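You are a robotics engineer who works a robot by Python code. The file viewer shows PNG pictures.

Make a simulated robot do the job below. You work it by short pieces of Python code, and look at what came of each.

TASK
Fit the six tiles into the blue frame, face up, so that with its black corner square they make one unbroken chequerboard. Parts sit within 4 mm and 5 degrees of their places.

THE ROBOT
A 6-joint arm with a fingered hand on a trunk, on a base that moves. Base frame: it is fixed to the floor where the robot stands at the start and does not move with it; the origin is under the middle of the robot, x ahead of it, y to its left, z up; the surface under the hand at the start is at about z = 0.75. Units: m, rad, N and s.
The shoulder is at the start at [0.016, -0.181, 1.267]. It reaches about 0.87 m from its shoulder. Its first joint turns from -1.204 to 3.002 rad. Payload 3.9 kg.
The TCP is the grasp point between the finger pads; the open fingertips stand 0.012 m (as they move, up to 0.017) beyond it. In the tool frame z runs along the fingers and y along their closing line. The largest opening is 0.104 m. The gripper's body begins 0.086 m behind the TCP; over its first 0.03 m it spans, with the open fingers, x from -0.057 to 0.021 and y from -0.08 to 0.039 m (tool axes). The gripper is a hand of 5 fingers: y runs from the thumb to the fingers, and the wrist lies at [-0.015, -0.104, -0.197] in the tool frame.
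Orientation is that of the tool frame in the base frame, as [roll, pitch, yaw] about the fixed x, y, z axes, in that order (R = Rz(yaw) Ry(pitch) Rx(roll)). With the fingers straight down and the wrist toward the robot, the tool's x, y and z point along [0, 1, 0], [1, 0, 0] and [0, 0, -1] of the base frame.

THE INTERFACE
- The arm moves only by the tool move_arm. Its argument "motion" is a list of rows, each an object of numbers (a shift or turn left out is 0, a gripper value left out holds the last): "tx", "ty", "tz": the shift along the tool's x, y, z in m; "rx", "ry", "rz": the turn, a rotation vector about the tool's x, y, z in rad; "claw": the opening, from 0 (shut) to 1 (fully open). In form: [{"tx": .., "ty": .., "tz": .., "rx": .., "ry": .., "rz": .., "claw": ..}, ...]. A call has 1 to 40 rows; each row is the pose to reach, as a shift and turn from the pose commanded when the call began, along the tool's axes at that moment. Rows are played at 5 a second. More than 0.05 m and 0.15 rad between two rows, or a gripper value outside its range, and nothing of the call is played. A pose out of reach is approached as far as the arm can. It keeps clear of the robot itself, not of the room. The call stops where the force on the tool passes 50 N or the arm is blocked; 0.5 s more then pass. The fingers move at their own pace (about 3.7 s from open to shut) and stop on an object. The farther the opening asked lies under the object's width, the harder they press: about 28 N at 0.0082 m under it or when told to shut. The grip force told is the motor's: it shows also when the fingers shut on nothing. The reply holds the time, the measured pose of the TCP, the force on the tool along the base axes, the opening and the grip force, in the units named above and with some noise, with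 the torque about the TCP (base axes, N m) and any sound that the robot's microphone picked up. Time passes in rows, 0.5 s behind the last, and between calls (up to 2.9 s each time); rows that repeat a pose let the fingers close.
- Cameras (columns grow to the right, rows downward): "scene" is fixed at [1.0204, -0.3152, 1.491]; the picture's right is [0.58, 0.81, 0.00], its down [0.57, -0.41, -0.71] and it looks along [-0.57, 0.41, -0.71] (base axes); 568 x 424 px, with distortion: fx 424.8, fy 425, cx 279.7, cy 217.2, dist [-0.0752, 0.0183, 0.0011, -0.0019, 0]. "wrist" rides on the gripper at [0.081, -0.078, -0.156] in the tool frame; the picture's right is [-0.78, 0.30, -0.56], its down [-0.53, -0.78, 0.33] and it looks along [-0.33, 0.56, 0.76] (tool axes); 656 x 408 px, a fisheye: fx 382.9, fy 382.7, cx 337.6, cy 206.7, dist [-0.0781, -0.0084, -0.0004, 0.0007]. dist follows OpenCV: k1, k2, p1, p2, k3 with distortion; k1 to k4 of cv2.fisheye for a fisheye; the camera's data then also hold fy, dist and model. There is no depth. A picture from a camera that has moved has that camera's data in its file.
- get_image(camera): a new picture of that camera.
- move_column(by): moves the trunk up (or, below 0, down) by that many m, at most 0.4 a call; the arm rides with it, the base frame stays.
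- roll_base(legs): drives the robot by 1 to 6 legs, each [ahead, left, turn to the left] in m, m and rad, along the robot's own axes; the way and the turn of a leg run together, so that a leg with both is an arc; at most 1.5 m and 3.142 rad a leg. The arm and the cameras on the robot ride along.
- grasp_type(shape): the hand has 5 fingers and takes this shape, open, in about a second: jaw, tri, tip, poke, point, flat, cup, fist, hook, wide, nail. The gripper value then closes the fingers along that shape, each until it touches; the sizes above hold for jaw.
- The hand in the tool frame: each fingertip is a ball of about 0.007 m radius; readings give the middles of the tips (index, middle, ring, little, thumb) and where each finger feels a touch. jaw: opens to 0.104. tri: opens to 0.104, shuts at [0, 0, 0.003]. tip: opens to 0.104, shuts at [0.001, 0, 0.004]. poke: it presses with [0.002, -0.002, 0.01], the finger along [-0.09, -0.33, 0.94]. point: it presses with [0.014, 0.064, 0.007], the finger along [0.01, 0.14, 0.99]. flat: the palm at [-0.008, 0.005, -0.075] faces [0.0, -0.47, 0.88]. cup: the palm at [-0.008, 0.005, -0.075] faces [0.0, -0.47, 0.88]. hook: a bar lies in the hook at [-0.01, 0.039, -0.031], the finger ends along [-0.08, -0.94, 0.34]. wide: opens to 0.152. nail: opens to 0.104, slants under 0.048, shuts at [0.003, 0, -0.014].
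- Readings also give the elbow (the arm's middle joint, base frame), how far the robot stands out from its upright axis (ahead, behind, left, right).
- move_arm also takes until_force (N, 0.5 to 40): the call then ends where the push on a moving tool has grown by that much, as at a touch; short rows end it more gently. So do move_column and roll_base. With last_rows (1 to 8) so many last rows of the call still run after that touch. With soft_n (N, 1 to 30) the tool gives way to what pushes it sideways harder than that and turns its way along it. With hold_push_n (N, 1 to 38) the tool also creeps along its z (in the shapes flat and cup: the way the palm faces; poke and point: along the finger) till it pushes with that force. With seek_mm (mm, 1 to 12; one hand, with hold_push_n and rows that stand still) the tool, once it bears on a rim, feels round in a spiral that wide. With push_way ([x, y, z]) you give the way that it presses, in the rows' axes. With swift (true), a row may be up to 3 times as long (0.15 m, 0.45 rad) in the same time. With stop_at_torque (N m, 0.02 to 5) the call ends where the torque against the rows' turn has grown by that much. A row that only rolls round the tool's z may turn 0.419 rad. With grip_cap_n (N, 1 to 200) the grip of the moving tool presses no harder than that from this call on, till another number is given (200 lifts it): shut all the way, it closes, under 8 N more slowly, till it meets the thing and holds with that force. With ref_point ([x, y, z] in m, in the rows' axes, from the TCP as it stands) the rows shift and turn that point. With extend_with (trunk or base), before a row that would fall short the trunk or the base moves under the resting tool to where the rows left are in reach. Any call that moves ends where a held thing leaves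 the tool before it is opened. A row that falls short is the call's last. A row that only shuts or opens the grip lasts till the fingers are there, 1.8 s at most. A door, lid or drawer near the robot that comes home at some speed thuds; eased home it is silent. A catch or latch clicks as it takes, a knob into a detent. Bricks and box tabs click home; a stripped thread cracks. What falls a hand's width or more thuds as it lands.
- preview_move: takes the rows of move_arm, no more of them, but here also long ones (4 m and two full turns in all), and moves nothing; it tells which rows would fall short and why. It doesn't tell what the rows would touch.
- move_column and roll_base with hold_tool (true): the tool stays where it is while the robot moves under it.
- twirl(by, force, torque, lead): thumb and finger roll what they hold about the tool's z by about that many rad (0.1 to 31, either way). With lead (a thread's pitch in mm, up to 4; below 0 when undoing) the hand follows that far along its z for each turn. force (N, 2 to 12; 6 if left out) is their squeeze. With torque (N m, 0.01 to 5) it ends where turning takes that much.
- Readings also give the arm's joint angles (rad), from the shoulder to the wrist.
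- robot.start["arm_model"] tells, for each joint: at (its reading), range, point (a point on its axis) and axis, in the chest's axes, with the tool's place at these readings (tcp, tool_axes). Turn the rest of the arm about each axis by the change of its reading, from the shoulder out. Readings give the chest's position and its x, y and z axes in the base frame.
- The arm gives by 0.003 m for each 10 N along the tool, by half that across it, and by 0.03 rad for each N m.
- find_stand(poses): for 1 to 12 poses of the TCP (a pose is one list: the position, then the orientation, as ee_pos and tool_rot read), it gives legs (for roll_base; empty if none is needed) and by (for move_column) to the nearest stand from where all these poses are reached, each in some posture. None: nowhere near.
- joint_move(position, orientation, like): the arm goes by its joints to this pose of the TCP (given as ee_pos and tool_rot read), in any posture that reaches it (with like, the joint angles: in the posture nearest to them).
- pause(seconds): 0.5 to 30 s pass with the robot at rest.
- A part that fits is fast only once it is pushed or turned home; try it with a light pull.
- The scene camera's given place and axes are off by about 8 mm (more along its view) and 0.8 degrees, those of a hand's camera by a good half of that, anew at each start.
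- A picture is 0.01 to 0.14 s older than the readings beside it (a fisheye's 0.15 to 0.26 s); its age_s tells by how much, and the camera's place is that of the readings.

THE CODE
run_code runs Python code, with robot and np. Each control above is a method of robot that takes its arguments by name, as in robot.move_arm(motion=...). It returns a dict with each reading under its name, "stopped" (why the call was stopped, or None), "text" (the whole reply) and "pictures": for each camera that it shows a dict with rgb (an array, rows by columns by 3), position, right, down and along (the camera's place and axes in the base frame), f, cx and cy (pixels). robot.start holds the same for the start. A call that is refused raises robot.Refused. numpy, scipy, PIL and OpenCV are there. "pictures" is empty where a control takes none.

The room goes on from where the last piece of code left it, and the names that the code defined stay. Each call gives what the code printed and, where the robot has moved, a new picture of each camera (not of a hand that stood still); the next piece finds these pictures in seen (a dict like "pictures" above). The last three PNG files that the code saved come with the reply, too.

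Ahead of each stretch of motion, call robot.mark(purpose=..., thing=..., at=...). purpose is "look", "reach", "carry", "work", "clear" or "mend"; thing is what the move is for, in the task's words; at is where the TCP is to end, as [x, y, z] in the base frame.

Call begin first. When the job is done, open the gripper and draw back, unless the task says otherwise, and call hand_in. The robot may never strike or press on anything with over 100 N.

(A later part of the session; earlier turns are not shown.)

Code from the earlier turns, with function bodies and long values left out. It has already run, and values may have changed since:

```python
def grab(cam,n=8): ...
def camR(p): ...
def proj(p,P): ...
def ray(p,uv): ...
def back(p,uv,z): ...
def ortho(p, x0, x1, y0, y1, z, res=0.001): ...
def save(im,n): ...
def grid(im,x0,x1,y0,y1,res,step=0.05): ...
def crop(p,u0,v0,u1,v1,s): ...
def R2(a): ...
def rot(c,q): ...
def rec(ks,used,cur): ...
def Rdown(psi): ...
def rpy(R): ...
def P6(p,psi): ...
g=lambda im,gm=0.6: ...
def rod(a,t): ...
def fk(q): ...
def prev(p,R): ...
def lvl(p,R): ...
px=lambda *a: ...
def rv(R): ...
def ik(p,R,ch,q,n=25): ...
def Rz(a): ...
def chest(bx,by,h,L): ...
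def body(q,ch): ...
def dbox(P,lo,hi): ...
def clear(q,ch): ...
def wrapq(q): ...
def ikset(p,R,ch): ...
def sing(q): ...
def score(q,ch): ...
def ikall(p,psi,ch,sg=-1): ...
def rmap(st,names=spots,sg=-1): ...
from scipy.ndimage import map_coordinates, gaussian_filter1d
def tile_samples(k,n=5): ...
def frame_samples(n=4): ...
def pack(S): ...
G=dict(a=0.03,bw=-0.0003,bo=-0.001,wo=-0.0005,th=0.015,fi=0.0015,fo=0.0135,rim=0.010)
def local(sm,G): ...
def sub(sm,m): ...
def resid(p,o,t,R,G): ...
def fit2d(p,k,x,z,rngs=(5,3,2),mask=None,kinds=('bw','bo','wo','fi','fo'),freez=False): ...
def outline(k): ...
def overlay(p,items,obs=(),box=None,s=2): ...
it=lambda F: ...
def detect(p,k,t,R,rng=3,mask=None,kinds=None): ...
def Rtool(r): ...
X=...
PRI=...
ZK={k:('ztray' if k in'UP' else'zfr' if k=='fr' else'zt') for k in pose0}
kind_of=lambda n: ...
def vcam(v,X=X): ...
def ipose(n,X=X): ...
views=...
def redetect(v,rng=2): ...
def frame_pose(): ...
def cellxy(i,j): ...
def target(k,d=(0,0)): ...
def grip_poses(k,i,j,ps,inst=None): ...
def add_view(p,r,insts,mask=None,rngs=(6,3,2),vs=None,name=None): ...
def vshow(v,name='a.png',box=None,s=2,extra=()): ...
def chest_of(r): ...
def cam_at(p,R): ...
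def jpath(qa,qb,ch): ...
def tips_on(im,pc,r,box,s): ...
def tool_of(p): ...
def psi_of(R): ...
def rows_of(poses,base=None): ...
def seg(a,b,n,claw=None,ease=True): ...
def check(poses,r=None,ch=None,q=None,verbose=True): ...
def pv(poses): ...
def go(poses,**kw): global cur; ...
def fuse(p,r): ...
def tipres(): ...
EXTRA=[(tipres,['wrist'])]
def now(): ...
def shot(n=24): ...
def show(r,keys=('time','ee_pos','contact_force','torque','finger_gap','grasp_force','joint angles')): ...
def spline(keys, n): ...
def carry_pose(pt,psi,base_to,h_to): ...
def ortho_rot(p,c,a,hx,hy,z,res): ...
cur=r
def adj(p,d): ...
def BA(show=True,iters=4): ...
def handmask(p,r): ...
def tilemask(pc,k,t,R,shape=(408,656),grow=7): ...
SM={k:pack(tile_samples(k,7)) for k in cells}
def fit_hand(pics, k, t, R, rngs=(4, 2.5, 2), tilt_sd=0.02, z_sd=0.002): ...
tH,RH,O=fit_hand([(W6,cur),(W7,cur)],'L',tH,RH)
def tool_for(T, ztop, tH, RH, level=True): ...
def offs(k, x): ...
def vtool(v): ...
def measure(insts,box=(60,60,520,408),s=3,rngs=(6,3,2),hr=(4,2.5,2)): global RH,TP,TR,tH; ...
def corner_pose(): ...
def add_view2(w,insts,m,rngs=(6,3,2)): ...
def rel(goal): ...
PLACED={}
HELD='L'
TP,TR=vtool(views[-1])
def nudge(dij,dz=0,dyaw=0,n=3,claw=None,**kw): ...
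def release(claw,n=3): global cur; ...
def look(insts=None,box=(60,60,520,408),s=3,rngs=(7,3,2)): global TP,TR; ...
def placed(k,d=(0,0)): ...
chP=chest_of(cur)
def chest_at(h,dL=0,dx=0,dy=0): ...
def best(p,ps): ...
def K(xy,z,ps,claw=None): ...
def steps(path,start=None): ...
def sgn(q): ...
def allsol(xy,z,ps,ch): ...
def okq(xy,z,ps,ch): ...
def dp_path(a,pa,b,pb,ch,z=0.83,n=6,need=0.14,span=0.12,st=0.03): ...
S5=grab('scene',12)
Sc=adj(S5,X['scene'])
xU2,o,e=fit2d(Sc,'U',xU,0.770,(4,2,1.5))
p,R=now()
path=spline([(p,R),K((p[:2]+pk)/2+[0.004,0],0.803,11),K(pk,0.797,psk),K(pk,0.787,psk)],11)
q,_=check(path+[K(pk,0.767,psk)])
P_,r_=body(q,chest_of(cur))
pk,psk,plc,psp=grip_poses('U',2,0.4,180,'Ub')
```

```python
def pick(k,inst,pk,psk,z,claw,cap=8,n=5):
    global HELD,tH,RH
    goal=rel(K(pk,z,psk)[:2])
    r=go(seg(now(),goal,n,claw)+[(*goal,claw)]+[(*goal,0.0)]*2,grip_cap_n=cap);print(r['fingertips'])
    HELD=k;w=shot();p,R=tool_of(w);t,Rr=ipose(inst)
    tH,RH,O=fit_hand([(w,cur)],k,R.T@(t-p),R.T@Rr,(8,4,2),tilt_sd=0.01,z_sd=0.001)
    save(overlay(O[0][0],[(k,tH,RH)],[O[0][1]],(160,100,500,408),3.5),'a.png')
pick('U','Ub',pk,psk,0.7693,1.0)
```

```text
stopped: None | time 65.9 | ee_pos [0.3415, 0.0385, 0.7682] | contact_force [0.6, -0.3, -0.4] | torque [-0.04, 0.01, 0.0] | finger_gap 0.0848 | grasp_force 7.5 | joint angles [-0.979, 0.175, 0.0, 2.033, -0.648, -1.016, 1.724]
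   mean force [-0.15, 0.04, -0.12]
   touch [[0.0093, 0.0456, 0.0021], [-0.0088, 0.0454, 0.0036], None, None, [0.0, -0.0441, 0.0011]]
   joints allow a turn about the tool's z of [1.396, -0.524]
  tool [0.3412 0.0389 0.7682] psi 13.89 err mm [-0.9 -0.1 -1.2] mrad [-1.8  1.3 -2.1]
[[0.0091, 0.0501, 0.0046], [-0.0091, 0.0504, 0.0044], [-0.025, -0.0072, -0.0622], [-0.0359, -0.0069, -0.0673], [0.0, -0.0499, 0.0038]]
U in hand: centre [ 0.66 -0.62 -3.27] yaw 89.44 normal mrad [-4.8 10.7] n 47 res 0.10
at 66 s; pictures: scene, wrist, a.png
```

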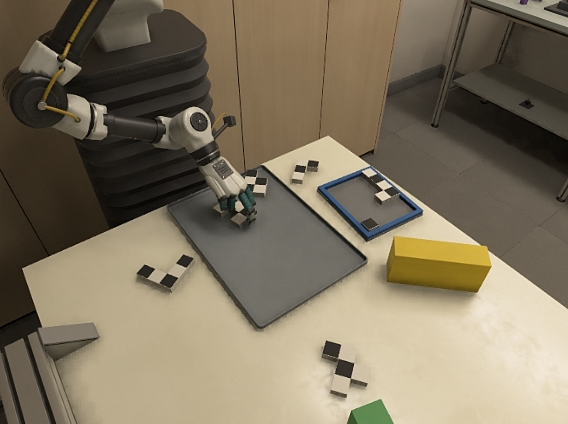

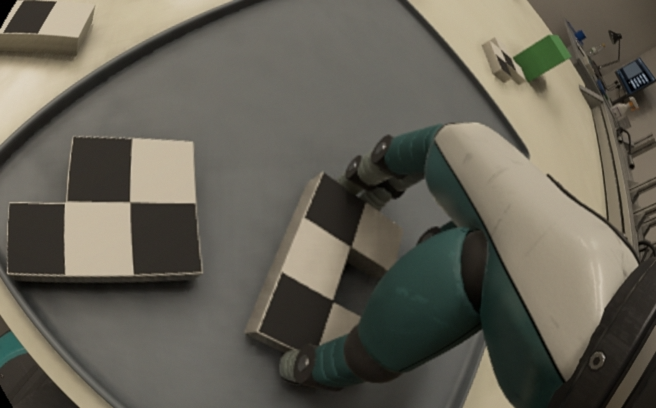

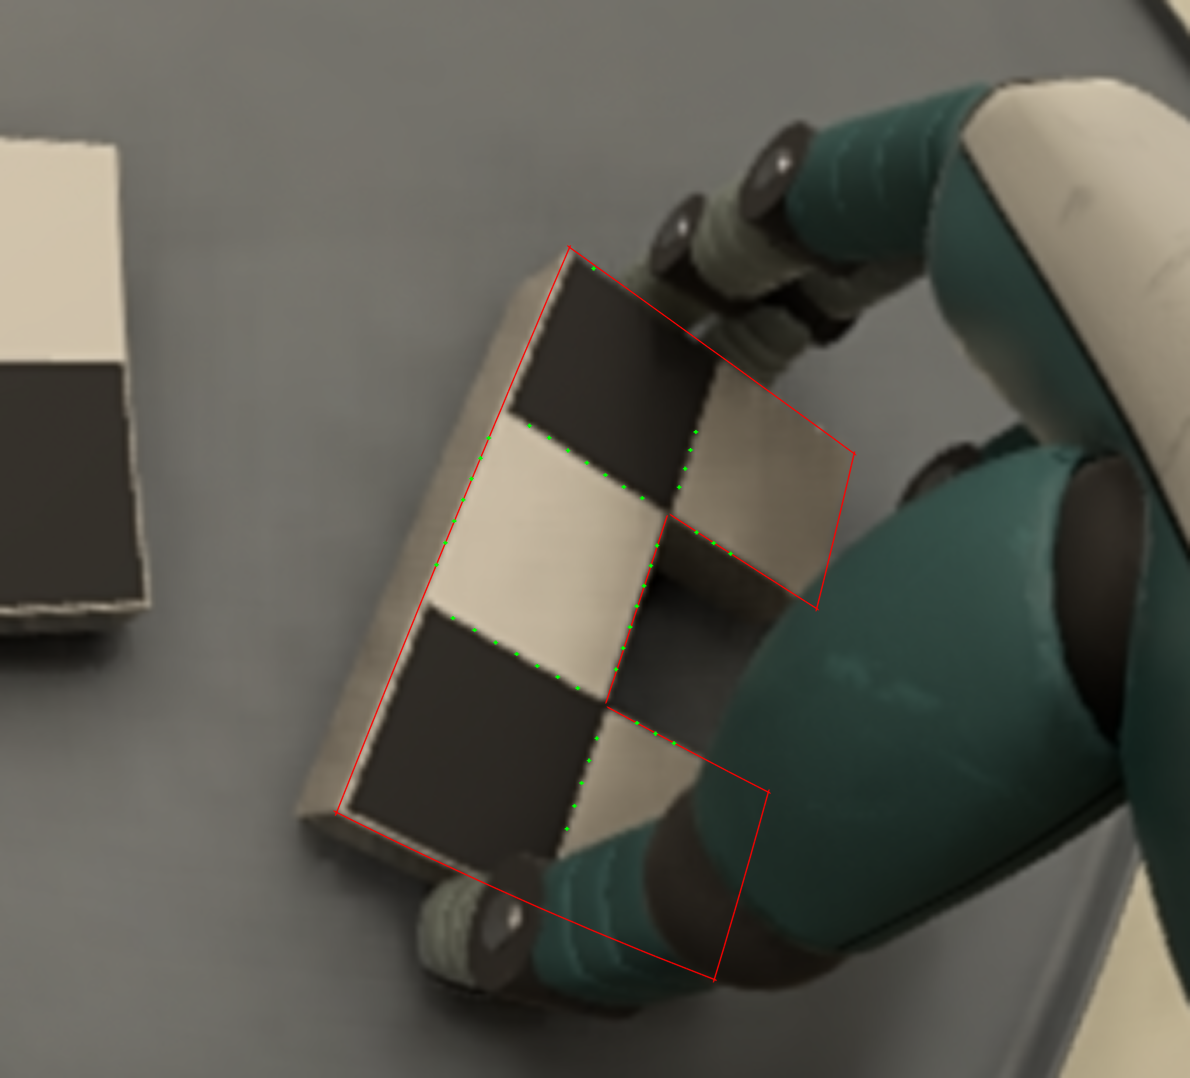

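```python
TP,TR=now()
goal=tool_for(target('U',(-0.0005,0.002)),0.7915,tH,RH,False);up=lambda P,dz:(P[0]+[0,0,dz],P[1])
p,R=now()
keys=[(p,R),(p+[0,0.002,0.03],R)]+[K(a,0.822,b) for a,b in[((0.365,0.135),40),((0.358,0.245),85),((0.385,0.298),122),((0.435,0.303),150)]]+[up(goal,0.02),goal]
path=spline(keys,36);print(steps(path));check(path);pv(path)
robot.mark(purpose='carry',thing='U-shaped tile',at=[float(goal[0][0]),float(goal[0][1]),0.769])
if check(path,verbose=False)[1][4]>0.04: go(path);measure(['fr',PLACED['L']],box=(100,0,560,408))
```

```text
(np.float64(0.018), 0.1156647164624961)
model ok/table/self/limit/sing/-step [ 1.     0.123  0.01   0.13   0.064 -0.201] end q [ 0.3   0.73  0.    0.99  1.3  -1.67 -1.96]
every row is in reach
stopped: None | time 74.1 | ee_pos [0.4801, 0.2915, 0.7895] | contact_force [0.0, -0.1, -0.6] | torque [0.03, 0.0, 0.0] | finger_gap 0.0857 | grasp_force 8.5 | joint angles [0.265, 0.742, 0.0, 1.054, 1.314, -1.669, -1.922]
   touch [[0.0092, 0.0437, 0.0021], [-0.0094, 0.0455, 0.0037], None, None, [0.0001, -0.0452, 0.0015]]
   joints allow a turn about the tool's z of [4.363, -1.047]
  tool [0.4799 0.2923 0.7889] psi 174.32 err mm [0.  1.5 0.7] mrad [-3.6 -4.6  4.1]
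U in hand: centre [ 0.11 -0.76 -2.97] yaw 88.87 normal mrad [-9.7  1.8] n 44 res 0.15
fr shift [ 0.1 -1.3 -0.5] 26 0.18
L12 shift [1.8 0.4 2.6] 28 0.2
fr [500.97 334.4  -93.36] +- [0.3 0.3 1.2]
v16 [-0.71  0.96 -1.64 -0.63 -0.12  0.3 ] +- [0.5 0.4 0.3 1.1 1.1 1. ]
v16 {'fr': (36, 0.2), 'L12': (28, 0.22)}
  placed L [-1.14  0.58  0.5 ]
tool [0.4792 0.2933 0.7873] | held offset [-2.11  4.97  0.81] top z 0.7903 tilt mrad [-5.6 14. ]
at 74 s; pictures: scene, wrist, a.png
```

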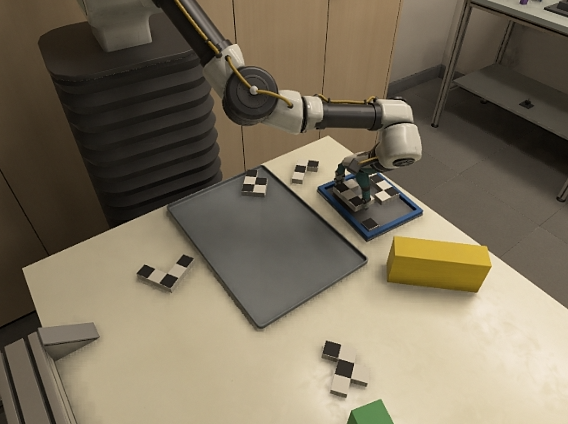

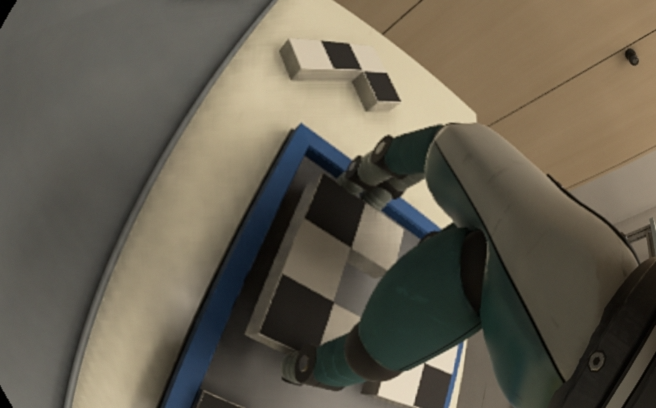

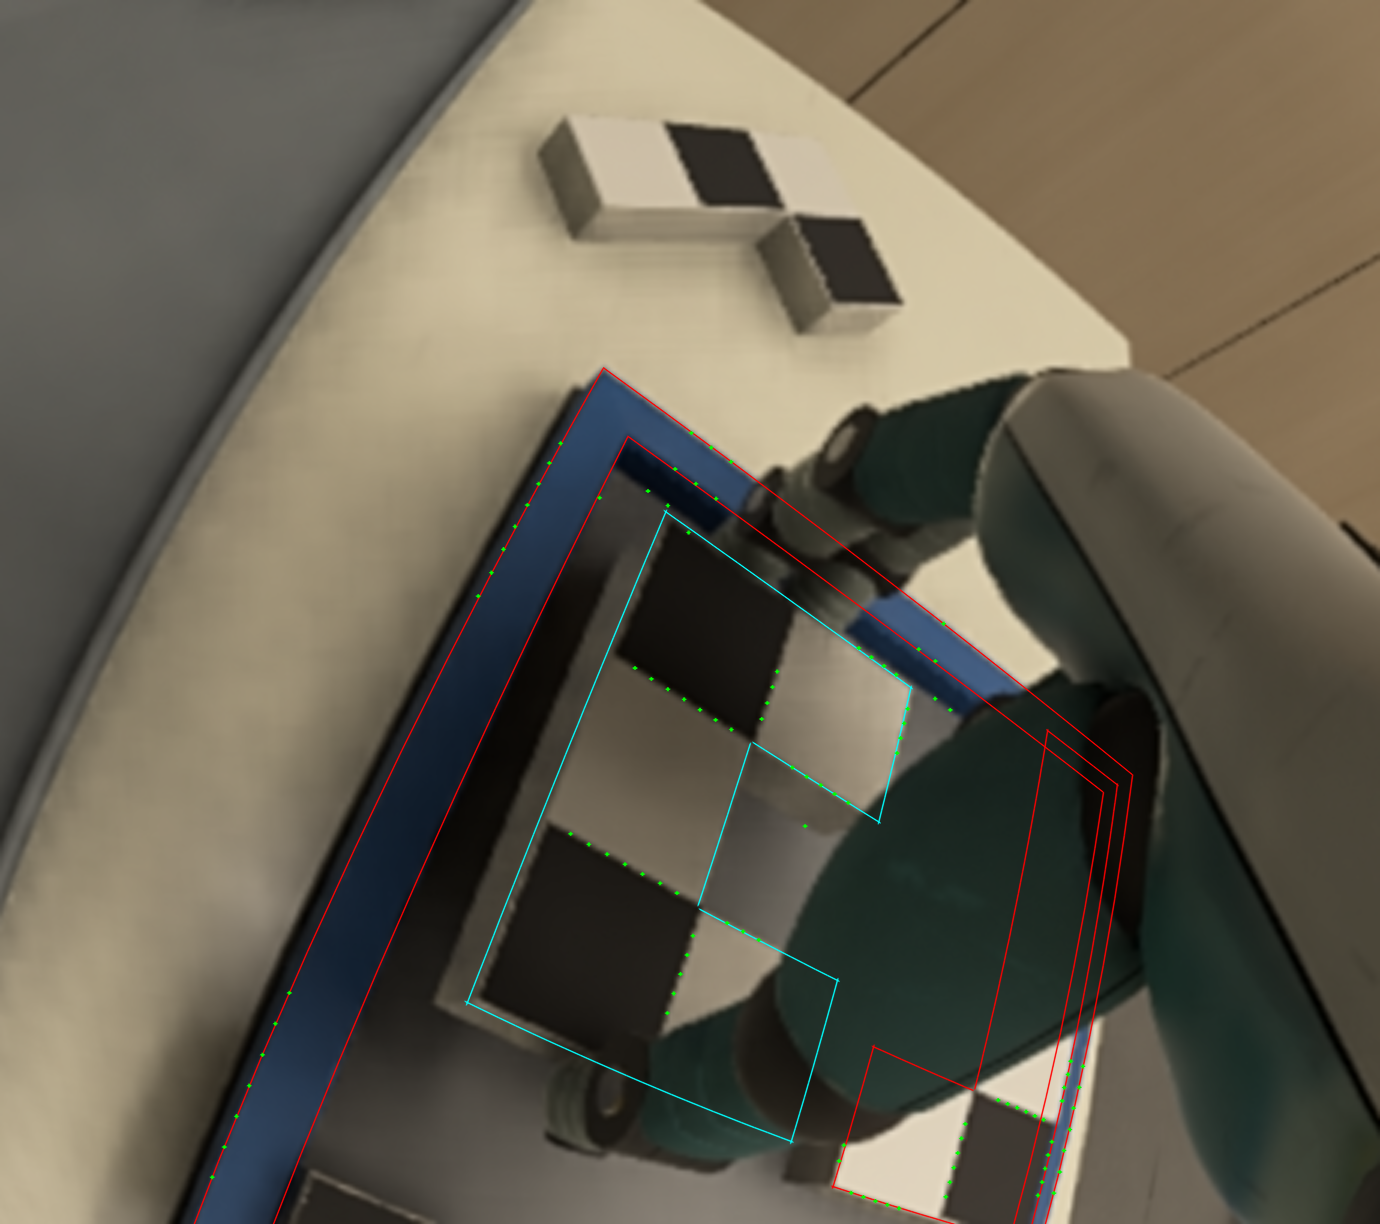

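```python
def detect(p,k,t,R,rng=3,mask=None,kinds=None):
    sm=SM[k];P=local(sm,G)@R.T+t;N=np.c_[sm['N'],np.zeros(len(P))]@R.T;Tg=np.cross(R[:,2],N)
    uv=proj(p,P);tg=proj(p,P+Tg*1e-3)-uv;sc=np.linalg.norm(tg,axis=1);tg/=sc[:,None]
    nn=np.c_[-tg[:,1],tg[:,0]];dn=((proj(p,P+N*1e-3)-uv)*nn).sum(1);nn*=np.sign(dn)[:,None]
    V=p['position']-P;V/=np.linalg.norm(V,axis=1)[:,None];face=(V*N).sum(1)
    s=np.arange(-rng-4,rng+4.01,0.25);U=uv[:,None]+nn[:,None]*s[None,:,None]
    prof=0;ch=[p['rgb'][...,c].astype(float) for c in range(3)]
    for w in(-1.5,-0.5,0.5,1.5):
        Uw=U+tg[:,None]*w*np.clip(sc*1.0,0.6,2.0)[:,None,None]
        prof=prof+np.stack([map_coordinates(c,[Uw[...,1],Uw[...,0]],order=1,mode='nearest') for c in ch],-1)/4
    H,W=p['rgb'].shape[:2];ok=np.zeros(len(P),bool);obs=uv.copy()
    for i,kd in enumerate(sm['kind']):
        if kinds and kd not in kinds: continue
        if not(5<uv[i,0]<W-6 and 5<uv[i,1]<H-6) or V[i]@p['along']>-0.55: continue
        if mask is not None and mask[int(uv[i,1]),int(uv[i,0])]: continue
        gr=prof[i].mean(1);bl=prof[i,:,2]-prof[i,:,0]
        if kd=='bw': f,thr=gr,50
        elif kd=='bo':
            if face[i]>-0.02: continue
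            f,thr=gr,25
        elif kd=='wo': f,thr=-gr,25
        elif kd=='bot':
            if face[i]<0.25: continue
            f,thr=gr,22
        elif kd=='fi': f,thr=(prof[i,:,2],25) if face[i]<-0.15 else((-prof[i,:,0],20) if face[i]>0 else(None,0))
        elif kd=='fo': f,thr=(-prof[i,:,2],25) if face[i]>0.15 else((gr,40) if face[i]<0 else(None,0))
        elif kd=='ff': f,thr=(-prof[i,:,0],25) if face[i]<-0.2 else(None,0)
        if f is None: continue
        d=gaussian_filter1d(f,2.0,order=1);j=16+np.argmax(d[16:-16])
        if j in(16,len(s)-17) or f[j+8]-f[j-8]<thr*np.clip(prof[i,j-8:j+9].max()/130,0.45,1): continue
        ins=prof[i,j+8] if kd=='fi' else prof[i,j-9]
        if kd in('bw','bo') and(ins.mean()>95 or abs(ins[1]-ins[0])>14): continue
        if kd=='wo' and(ins.mean()<65 or ins[0]<ins[1]): continue
        if kd in('fi','fo') and ins[2]-ins[0]<14: continue
        e=0.5*(d[j-1]-d[j+1])/(d[j-1]-2*d[j]+d[j+1]);obs[i]=uv[i]+nn[i]*(s[j]+e*0.25);ok[i]=True
    o=sub(sm,ok);o['uv']=obs[ok];o['n']=nn[ok];return o
VS=np.array([.0008]*3+[.0015]*3)
for v in views:
    if v.get('id'):PRI[v['id']]=(np.zeros(6),VS)
X['#']=np.r_[cellxy(5,0),X['fr'][2]];ZK['#']='zin'
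EXTRA.append((lambda:np.r_[(X['#'][:2]-X['fr'][:2]-R2(X['fr'][2])@np.array([2.5,-2])*X['a'][0])/0.0005,(X['#'][2]-X['fr'][2])/0.001],['#','fr','a']))
for v in(views[0],views[2],views[-1]): v['obs']['#']=None
views[-1]['obs']['J']=None
for v in(views[0],views[2],views[-1]): redetect(v,3)
BA(False);redetect(views[-1]);BA()
print(R2(X['fr'][2]).T@(X['#'][:2]-cellxy(5,0))*1000)
vshow(views[-1],'a.png',(100,0,560,408),3)
```

```text
scene [ 0.69  1.03 17.03  5.8   1.38 -0.04  1.5   0.42 -0.3 ] +- [1.4 1.2 3.4 3.1 2.4 0.9 3.6 1.1 1.3]
wrist [-0.64  3.03  7.79 -2.35  5.09 -7.09 -2.81 -0.53 -0.32] +- [0.4 0.4 0.7 1.8 2.  1.1 1.6 0.7 0.7]
zt [766.1] +- [0.5]
ztray [770.18] +- [0.5]
zfr [766.55] +- [0.5]
zin [772.17] +- [0.5]
a [30.02] +- [0.]
bw [-0.11] +- [0.]
bo [-1.24] +- [0.1]
wo [-0.38] +- [0.]
th [15.9] +- [0.2]
fi [0.9] +- [0.1]
fo [12.21] +- [0.1]
rim [10.39] +- [0.1]
V [ 443.58 -184.62 2077.41] +- [0.5 0.4 3.4]
L [ 696.06 -270.44 2179.78] +- [0.6 0.5 1.8]
F [ 800.25  -16.25 2205.96] +- [0.6 0.5 4.1]
U [399.24 128.82 133.73] +- [0.4 0.4 3. ]
P [ 271.62  126.45 2407.18] +- [0.4 0.4 2.3]
J [ 286.5   288.53 -846.6 ] +- [0.4 0.4 4.2]
fr [500.89 334.43 -93.45] +- [0.4 0.4 1.3]
v0 [-0.3  -0.32 -0.03  0.9   0.06 -0.84] +- [0.5 0.5 0.5 1.1 1.1 0.9]
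v2 [-0.46  0.14  0.34 -0.18 -0.87 -0.05] +- [0.5 0.4 0.6 1.2 1.2 0.9]
v3 [ 1.62 -0.47 -0.05 -1.79 -0.19  1.23] +- [0.4 0.4 0.4 1.2 1.4 1. ]
v4 [-0.05  0.07  0.22  0.22  0.14 -0.75] +- [0.4 0.4 0.4 1.5 1.5 1.3]
v5 [-0.29 -0.51 -0.2  -0.12 -0.18  0.42] +- [0.4 0.4 0.4 1.5 1.5 1.4]
v6 [-0.16  0.17 -0.62 -0.28  0.28  0.01] +- [0.5 0.4 0.5 1.4 1.4 1. ]
v7 [-0.54  0.79  0.12  0.35  0.17  0.58] +- [0.4 0.4 0.5 1.5 1.4 1.2]
v8 [ 0.06 -0.35  0.1  -0.12 -0.3   0.83] +- [0.3 0.4 0.3 1.5 1.4 1.2]
v9 [ 0.99 -0.43  0.69 -0.11 -0.54 -0.11] +- [0.3 0.4 0.3 1.5 1.4 1.3]
v10 [ 0.4  -0.55  0.46 -0.08 -0.47 -0.34] +- [0.3 0.4 0.3 1.5 1.4 1.3]
v11 [-0.4  -1.09 -0.39 -0.1  -0.24 -0.35] +- [0.3 0.4 0.3 1.5 1.4 1.3]
L12 [ 520.38  393.72 3056.59] +- [0.4 0.5 2.1]
v12 [-0.21 -0.53 -0.2   0.09 -0.2  -0.48] +- [0.3 0.3 0.3 1.4 1.3 1.2]
v13 [ 0.38  0.94  0.81  0.55 -0.14 -0.05] +- [0.5 0.5 0.7 1.5 1.4 1.1]
Ub [339.65  51.07 244.63] +- [0.4 0.4 3. ]
v15 [-0.2   0.98 -0.06  0.72  0.22  0.18] +- [0.4 0.4 0.4 1.4 1.4 1.3]
v16 [-0.78  1.11 -1.59 -0.79  0.22 -0.07] +- [0.6 0.5 0.3 1.3 1.3 1. ]
# [569.97 267.95 -93.45] +- [0.5 0.5 1.7]
v16 {'fr': (44, 0.11), 'L12': (27, 0.12), 'J': (83, 0.17)}
[-0.07150824  0.29447566]
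at 74 s; pictures: a.png
```

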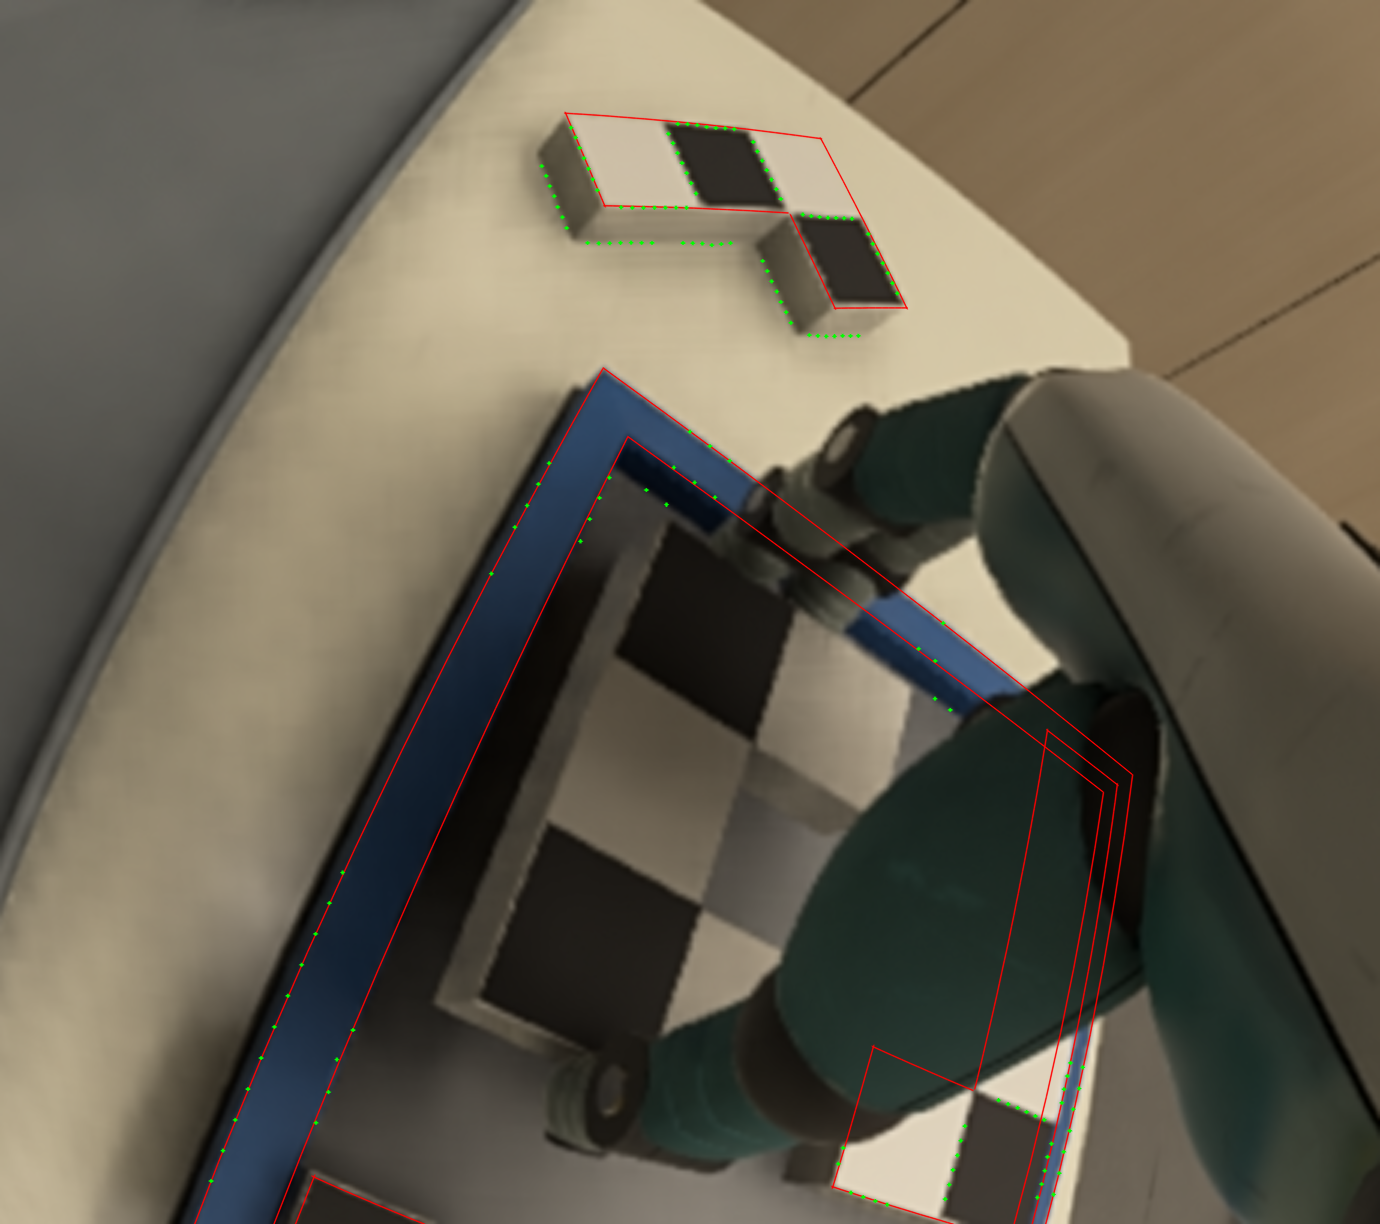

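```python
TP,TR=vtool(views[-1]);tH,RH,O=fit_hand([(views[-1]['p'],cur)],'U',tH,RH,tilt_sd=0.01,z_sd=0.001)
goal=rel(tool_for(target('U',(-0.0005,0.0008)),0.7755,tH,RH,True))
path=spline([now(),up(goal,0.006),goal],7);go(path,until_force=4);measure(['fr',PLACED['L'],'J'],box=(100,0,560,408))
```

```text
U in hand: centre [-0.72 -0.13 -2.25] yaw 88.82 normal mrad [-10.2  -1.2] n 56 res 0.19
stopped: None | time 75.8 | ee_pos [0.4822, 0.2875, 0.7755] | contact_force [-0.7, 0.6, 0.0] | torque [0.02, -0.02, 0.05] | finger_gap 0.0842 | grasp_force 8.1 | joint angles [0.258, 0.735, 0.0, 1.009, 1.319, -1.634, -1.962]
   touch [[0.0086, 0.0449, 0.0019], [-0.0087, 0.0447, 0.0039], None, None, [-0.0004, -0.0454, 0.0014]]
   joints allow a turn about the tool's z of [4.887, -1.047]
  tool [0.4809 0.2868 0.7751] psi 173.46 err mm [-0.7 -0.2  0.3] mrad [-3.5  1.8 -0.2]
U in hand: centre [-0.74 -0.04 -2.49] yaw 88.97 normal mrad [-11.2   9. ] n 57 res 0.12
fr shift [0.1 0.1 2.1] 39 0.17
L12 shift [-0.1  0.1  1.5] 35 0.11
J shift [ 0.3 -0.6  7.8] 49 0.1
fr [500.88 334.46 -93.33] +- [0.3 0.3 1.3]
v17 [-0.05 -0.03  0.1  -0.2   0.44 -1.44] +- [0.5 0.4 0.3 1.2 1.1 0.9]
v17 {'fr': (39, 0.15), 'L12': (36, 0.12), 'J': (80, 0.16)}
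  placed L [-1.07  0.48  0.48]
tool [0.4809 0.2868 0.7752] | held offset [-0.41 -0.56 -0.25] top z 0.7777 tilt mrad [-8.   5.2]
at 76 s; pictures: scene, wrist, a.png
```

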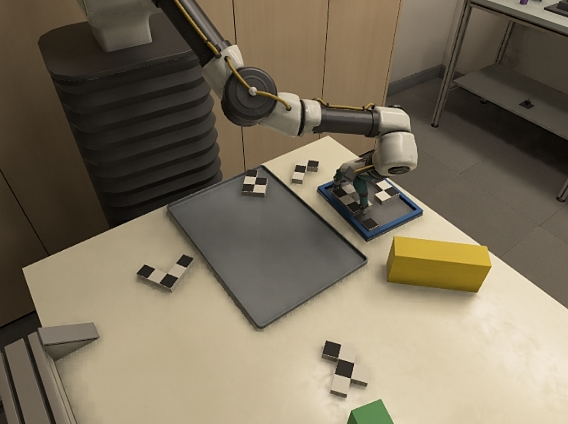

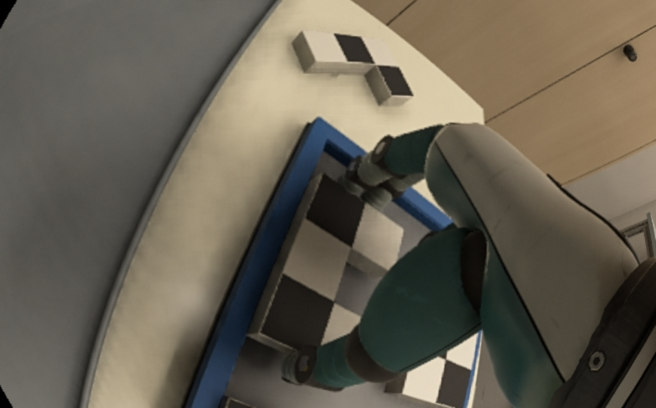

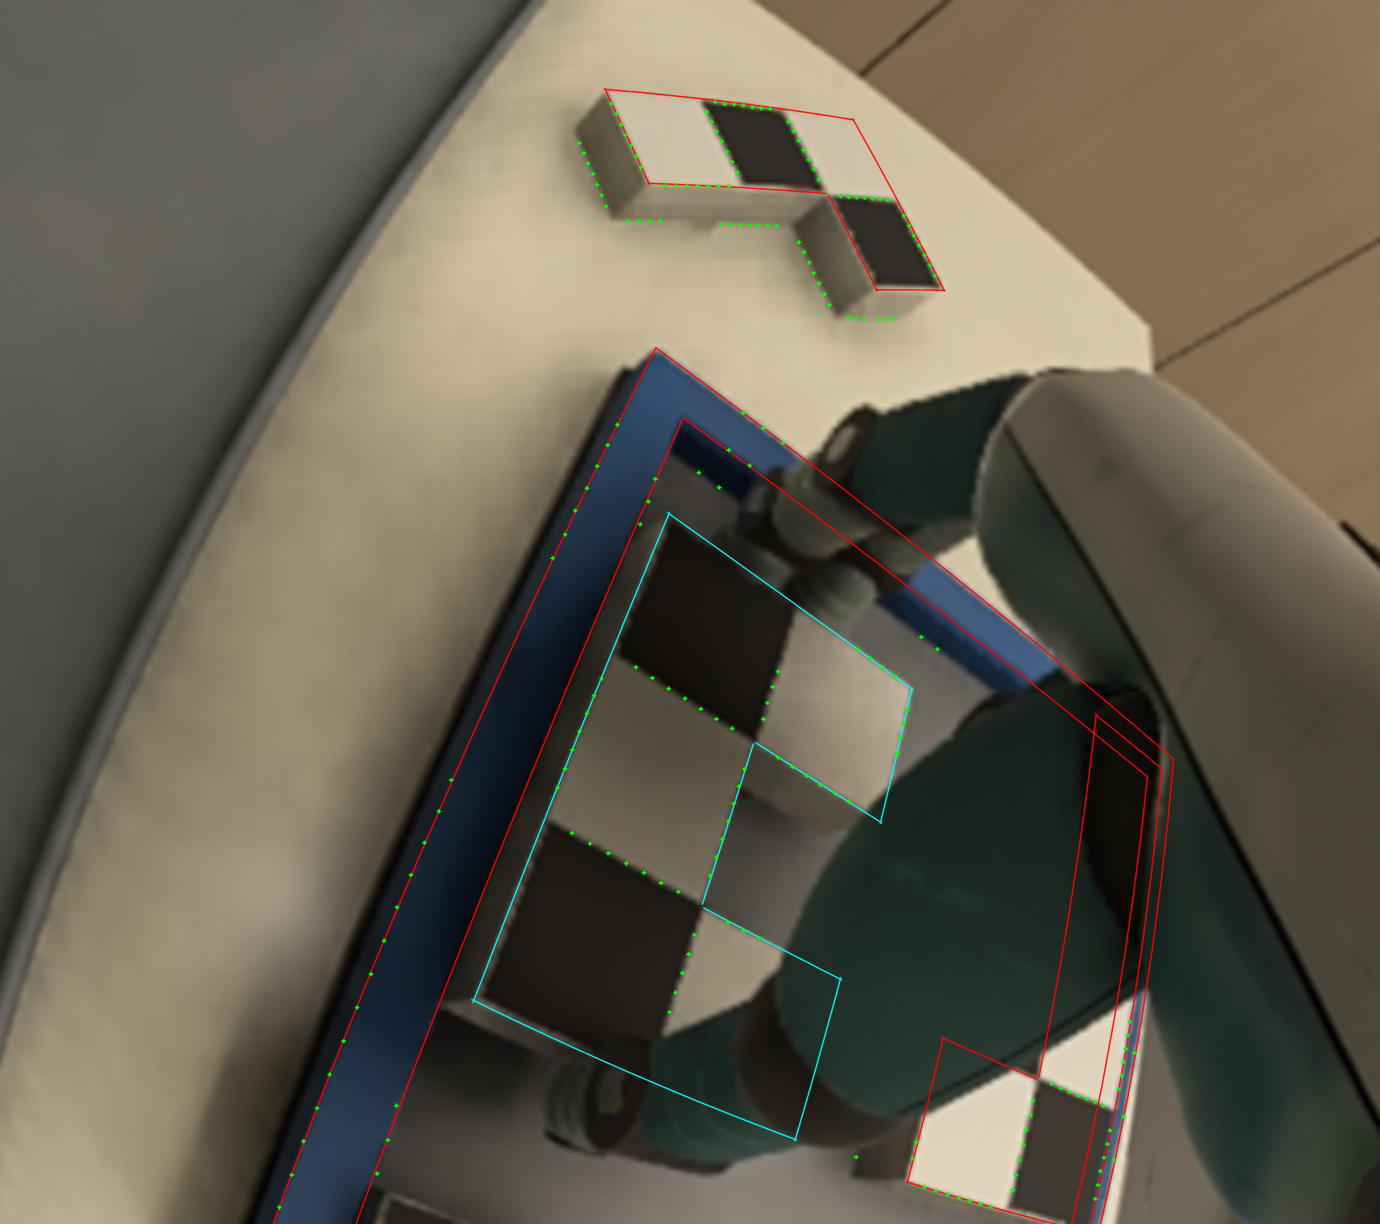

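```python
nudge((0,0),-6.3,0.25,6,until_force=2.5);measure(['fr',PLACED['L'],'J'],box=(100,0,560,408))
```

```text
stopped: stopped in row 6: the force on the tool changed by as much as was asked; the commanded pose now lies on the row's line, as far along as the tool got | time 77.8 | ee_pos [0.4817, 0.2867, 0.7698] | contact_force [0.1, 2.0, 1.2] | torque [0.01, 0.01, 0.01] | finger_gap 0.0847 | grasp_force 8.3 | joint angles [0.274, 0.724, 0.0, 0.981, 1.302, -1.632, -1.991]
   touch [[0.0086, 0.0443, 0.0019], [-0.0088, 0.0452, 0.0036], None, None, [0.0006, -0.0445, 0.0016]]
   joints allow a turn about the tool's z of [4.887, -1.047]
   stopped in row 6 the force on the tool changed by as much as was asked; the commanded pose now lies on the row's line, as far along as the tool got
  tool [0.4813 0.2866 0.7698] psi 174.00 err mm [ 0.4 -0.3  1. ] mrad [ 6.3 -3.8  5.1]
U in hand: centre [-0.32 -0.06 -2.73] yaw 89.94 normal mrad [-20.    7.1] n 58 res 0.13
fr shift [-1.1 -0.7  0.6] 40 0.17
L12 shift [-1.  -0.4  0.7] 31 0.09
J shift [-0.9 -0.8  3.2] 49 0.11
fr [500.8  334.3  -93.49] +- [0.3 0.3 1.2]
v18 [ 0.69  0.6  -0.12 -0.73  0.57 -0.29] +- [0.4 0.4 0.3 1.2 1.1 0.9]
v18 {'fr': (40, 0.17), 'L12': (31, 0.07), 'J': (73, 0.14)}
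  placed L [-1.05  0.45  0.48]
tool [0.482  0.2872 0.7697] | held offset [ 0.78 -0.38 -0.6 ] top z 0.7724 tilt mrad [-8.8  7.8]
at 78 s; pictures: scene, wrist, a.png
```

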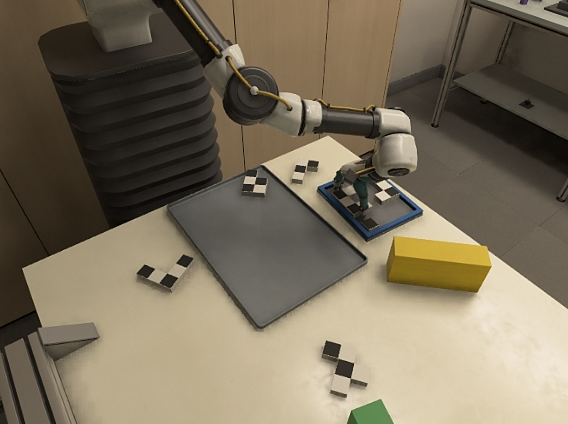

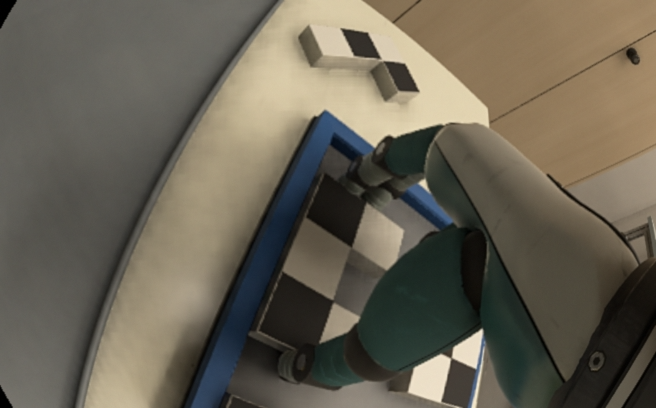

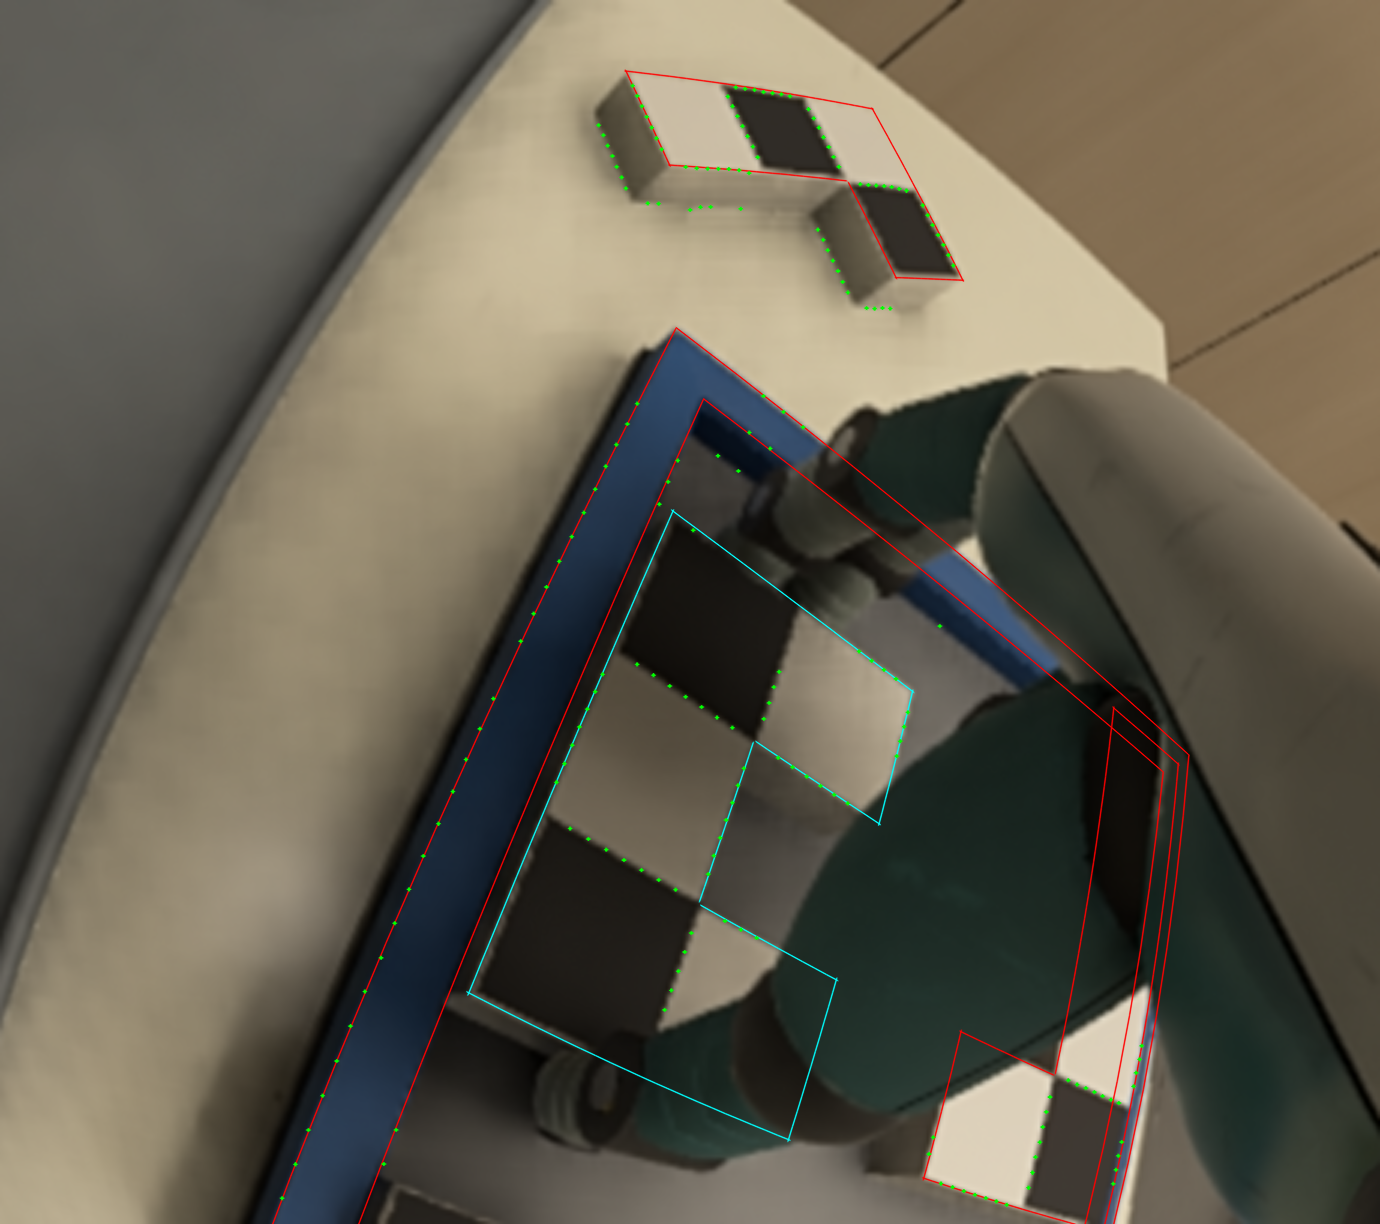

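```python
nudge((-1.3,0.1),0.5,0.4,3);measure(['fr',PLACED['L'],'J'],box=(100,0,560,408))
```

```text
stopped: None | time 79.2 | ee_pos [0.4799, 0.2864, 0.7707] | contact_force [0.6, 2.1, -0.7] | torque [-0.01, 0.01, 0.03] | finger_gap 0.0847 | grasp_force 7.8 | joint angles [0.264, 0.726, 0.0, 0.998, 1.309, -1.63, -1.981]
   touch [[0.0079, 0.0434, 0.0015], [-0.0087, 0.0441, 0.0041], None, None, [-0.0002, -0.0449, 0.0014]]
   joints allow a turn about the tool's z of [4.887, -1.047]
  tool [0.4784 0.2864 0.7708] psi 174.05 err mm [-1.6 -0.4  0.5] mrad [ 0.9  3.2 -6.1]
U in hand: centre [-0.67 -0.41 -2.58] yaw 89.60 normal mrad [-21.1   6.2] n 58 res 0.14
fr shift [-2.  -0.1  1.2] 39 0.12
L12 shift [-1.1  0.9  1.6] 31 0.15
J shift [-2.9 -0.4  6.9] 49 0.22
fr [500.71 334.19 -93.52] +- [0.3 0.3 1.2]
v19 [ 0.63  0.48 -1.04 -0.09 -0.91 -1.  ] +- [0.4 0.3 0.3 1.2 1.1 0.8]
v19 {'fr': (40, 0.1), 'L12': (29, 0.11), 'J': (72, 0.17)}
  placed L [-1.02  0.43  0.47]
tool [0.479  0.2868 0.7698] | held offset [-1.73 -0.52 -0.25] top z 0.7724 tilt mrad [-6.2  7.3]
at 79 s; pictures: scene, wrist, a.png
```

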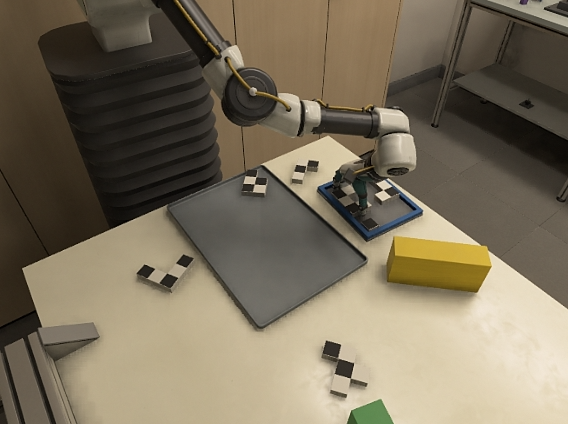

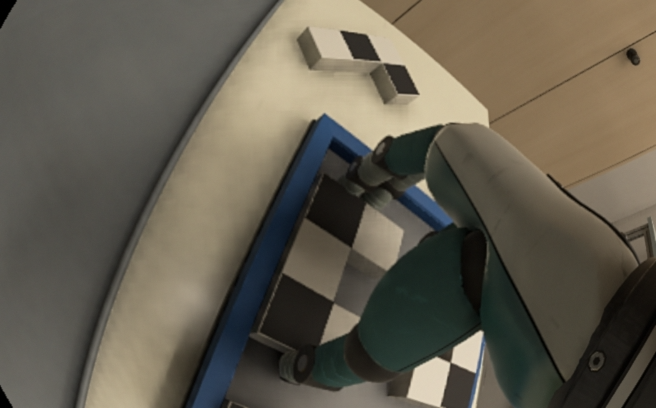

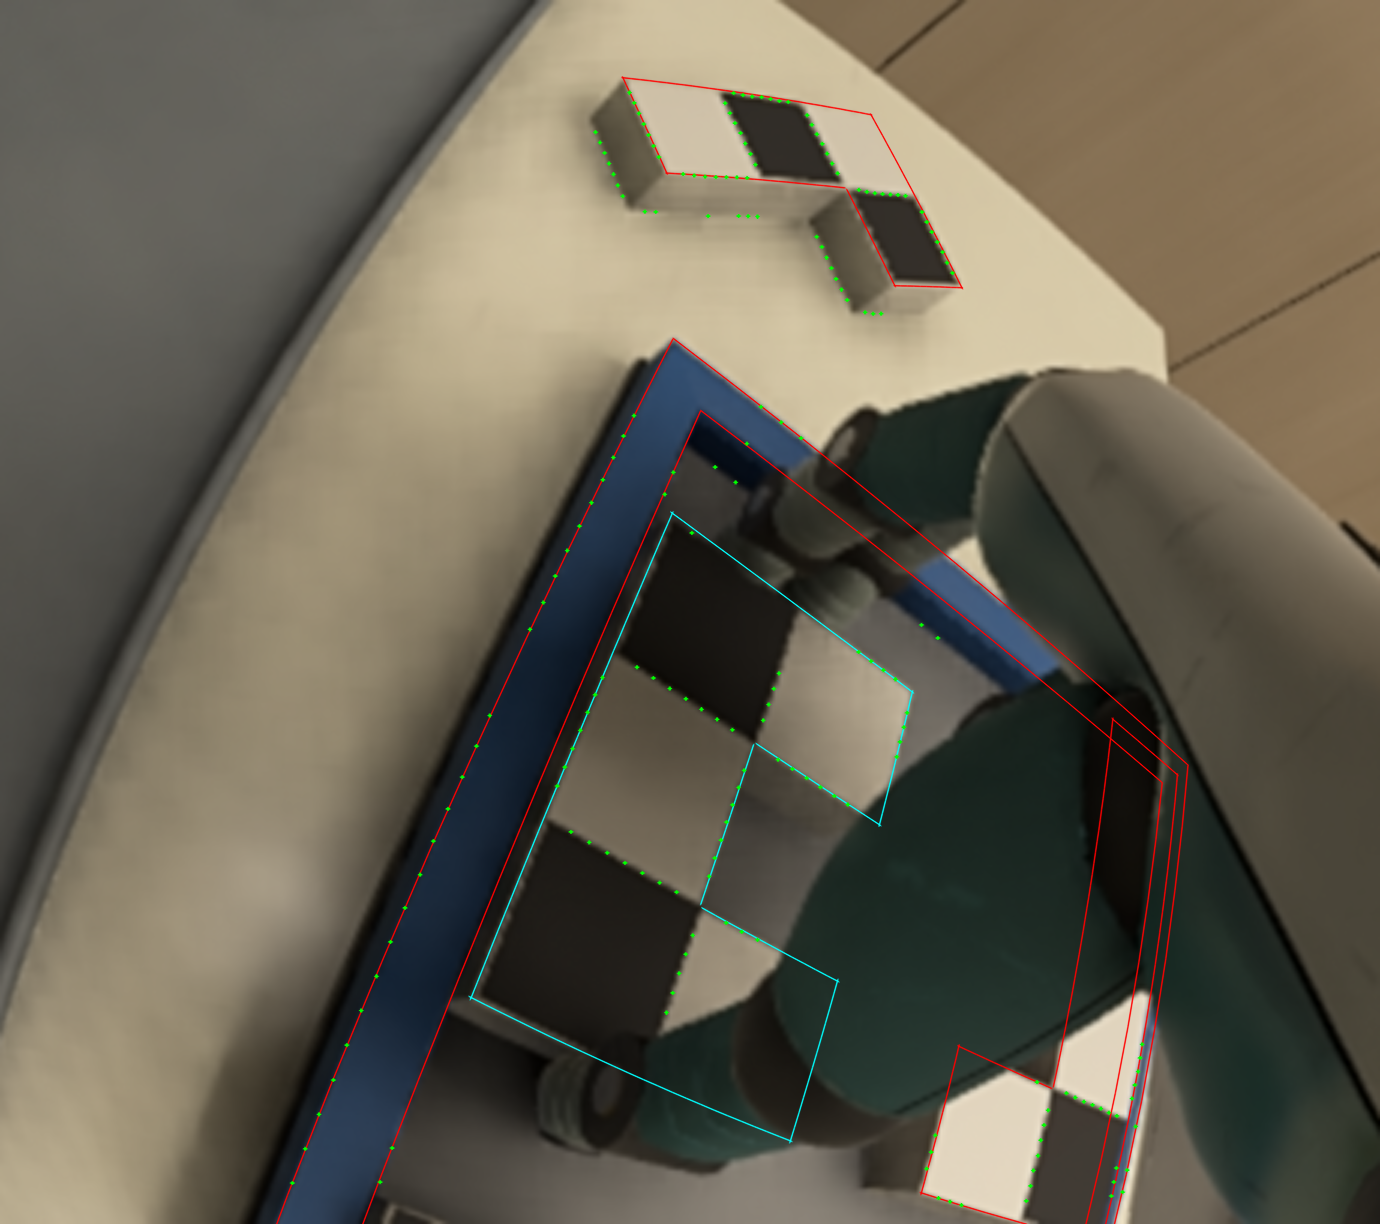

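```python
nudge((0.9,0.3),0,0.1,3);measure(['fr',PLACED['L'],'J'],box=(100,0,560,408))
```

```text
stopped: None | time 79.9 | ee_pos [0.4799, 0.2865, 0.7706] | contact_force [-0.4, 1.3, -0.3] | torque [0.04, -0.02, 0.03] | finger_gap 0.0846 | grasp_force 7.4 | joint angles [0.267, 0.724, 0.0, 0.991, 1.307, -1.632, -1.986]
   touch [[0.0081, 0.0449, 0.0014], [-0.0094, 0.0455, 0.0046], None, None, [0.0001, -0.0445, 0.0014]]
   joints allow a turn about the tool's z of [4.887, -1.047]
  tool [0.4785 0.2864 0.7707] psi 174.10 err mm [-0.8 -0.1 -0.1] mrad [-1.2  1.8 -0.9]
U in hand: centre [-0.72 -0.32 -2.48] yaw 89.68 normal mrad [-19.7   8.3] n 56 res 0.14
fr shift [-1.5 -0.1  0.5] 37 0.11
L12 shift [-0.9  0.7  1.1] 30 0.12
J shift [-2.3 -0.2  5.2] 49 0.16
fr [500.65 334.12 -93.55] +- [0.3 0.3 1.2]
v20 [ 0.52  0.34 -0.81  0.09 -0.74 -0.56] +- [0.3 0.3 0.3 1.1 1.  0.8]
v20 {'fr': (38, 0.1), 'L12': (29, 0.09), 'J': (73, 0.17)}
  placed L [-1.    0.42  0.47]
tool [0.479  0.2868 0.7699] | held offset [-1.79 -0.45 -0.26] top z 0.7723 tilt mrad [-6.3  7.2]
at 80 s; pictures: scene, wrist, a.png
```

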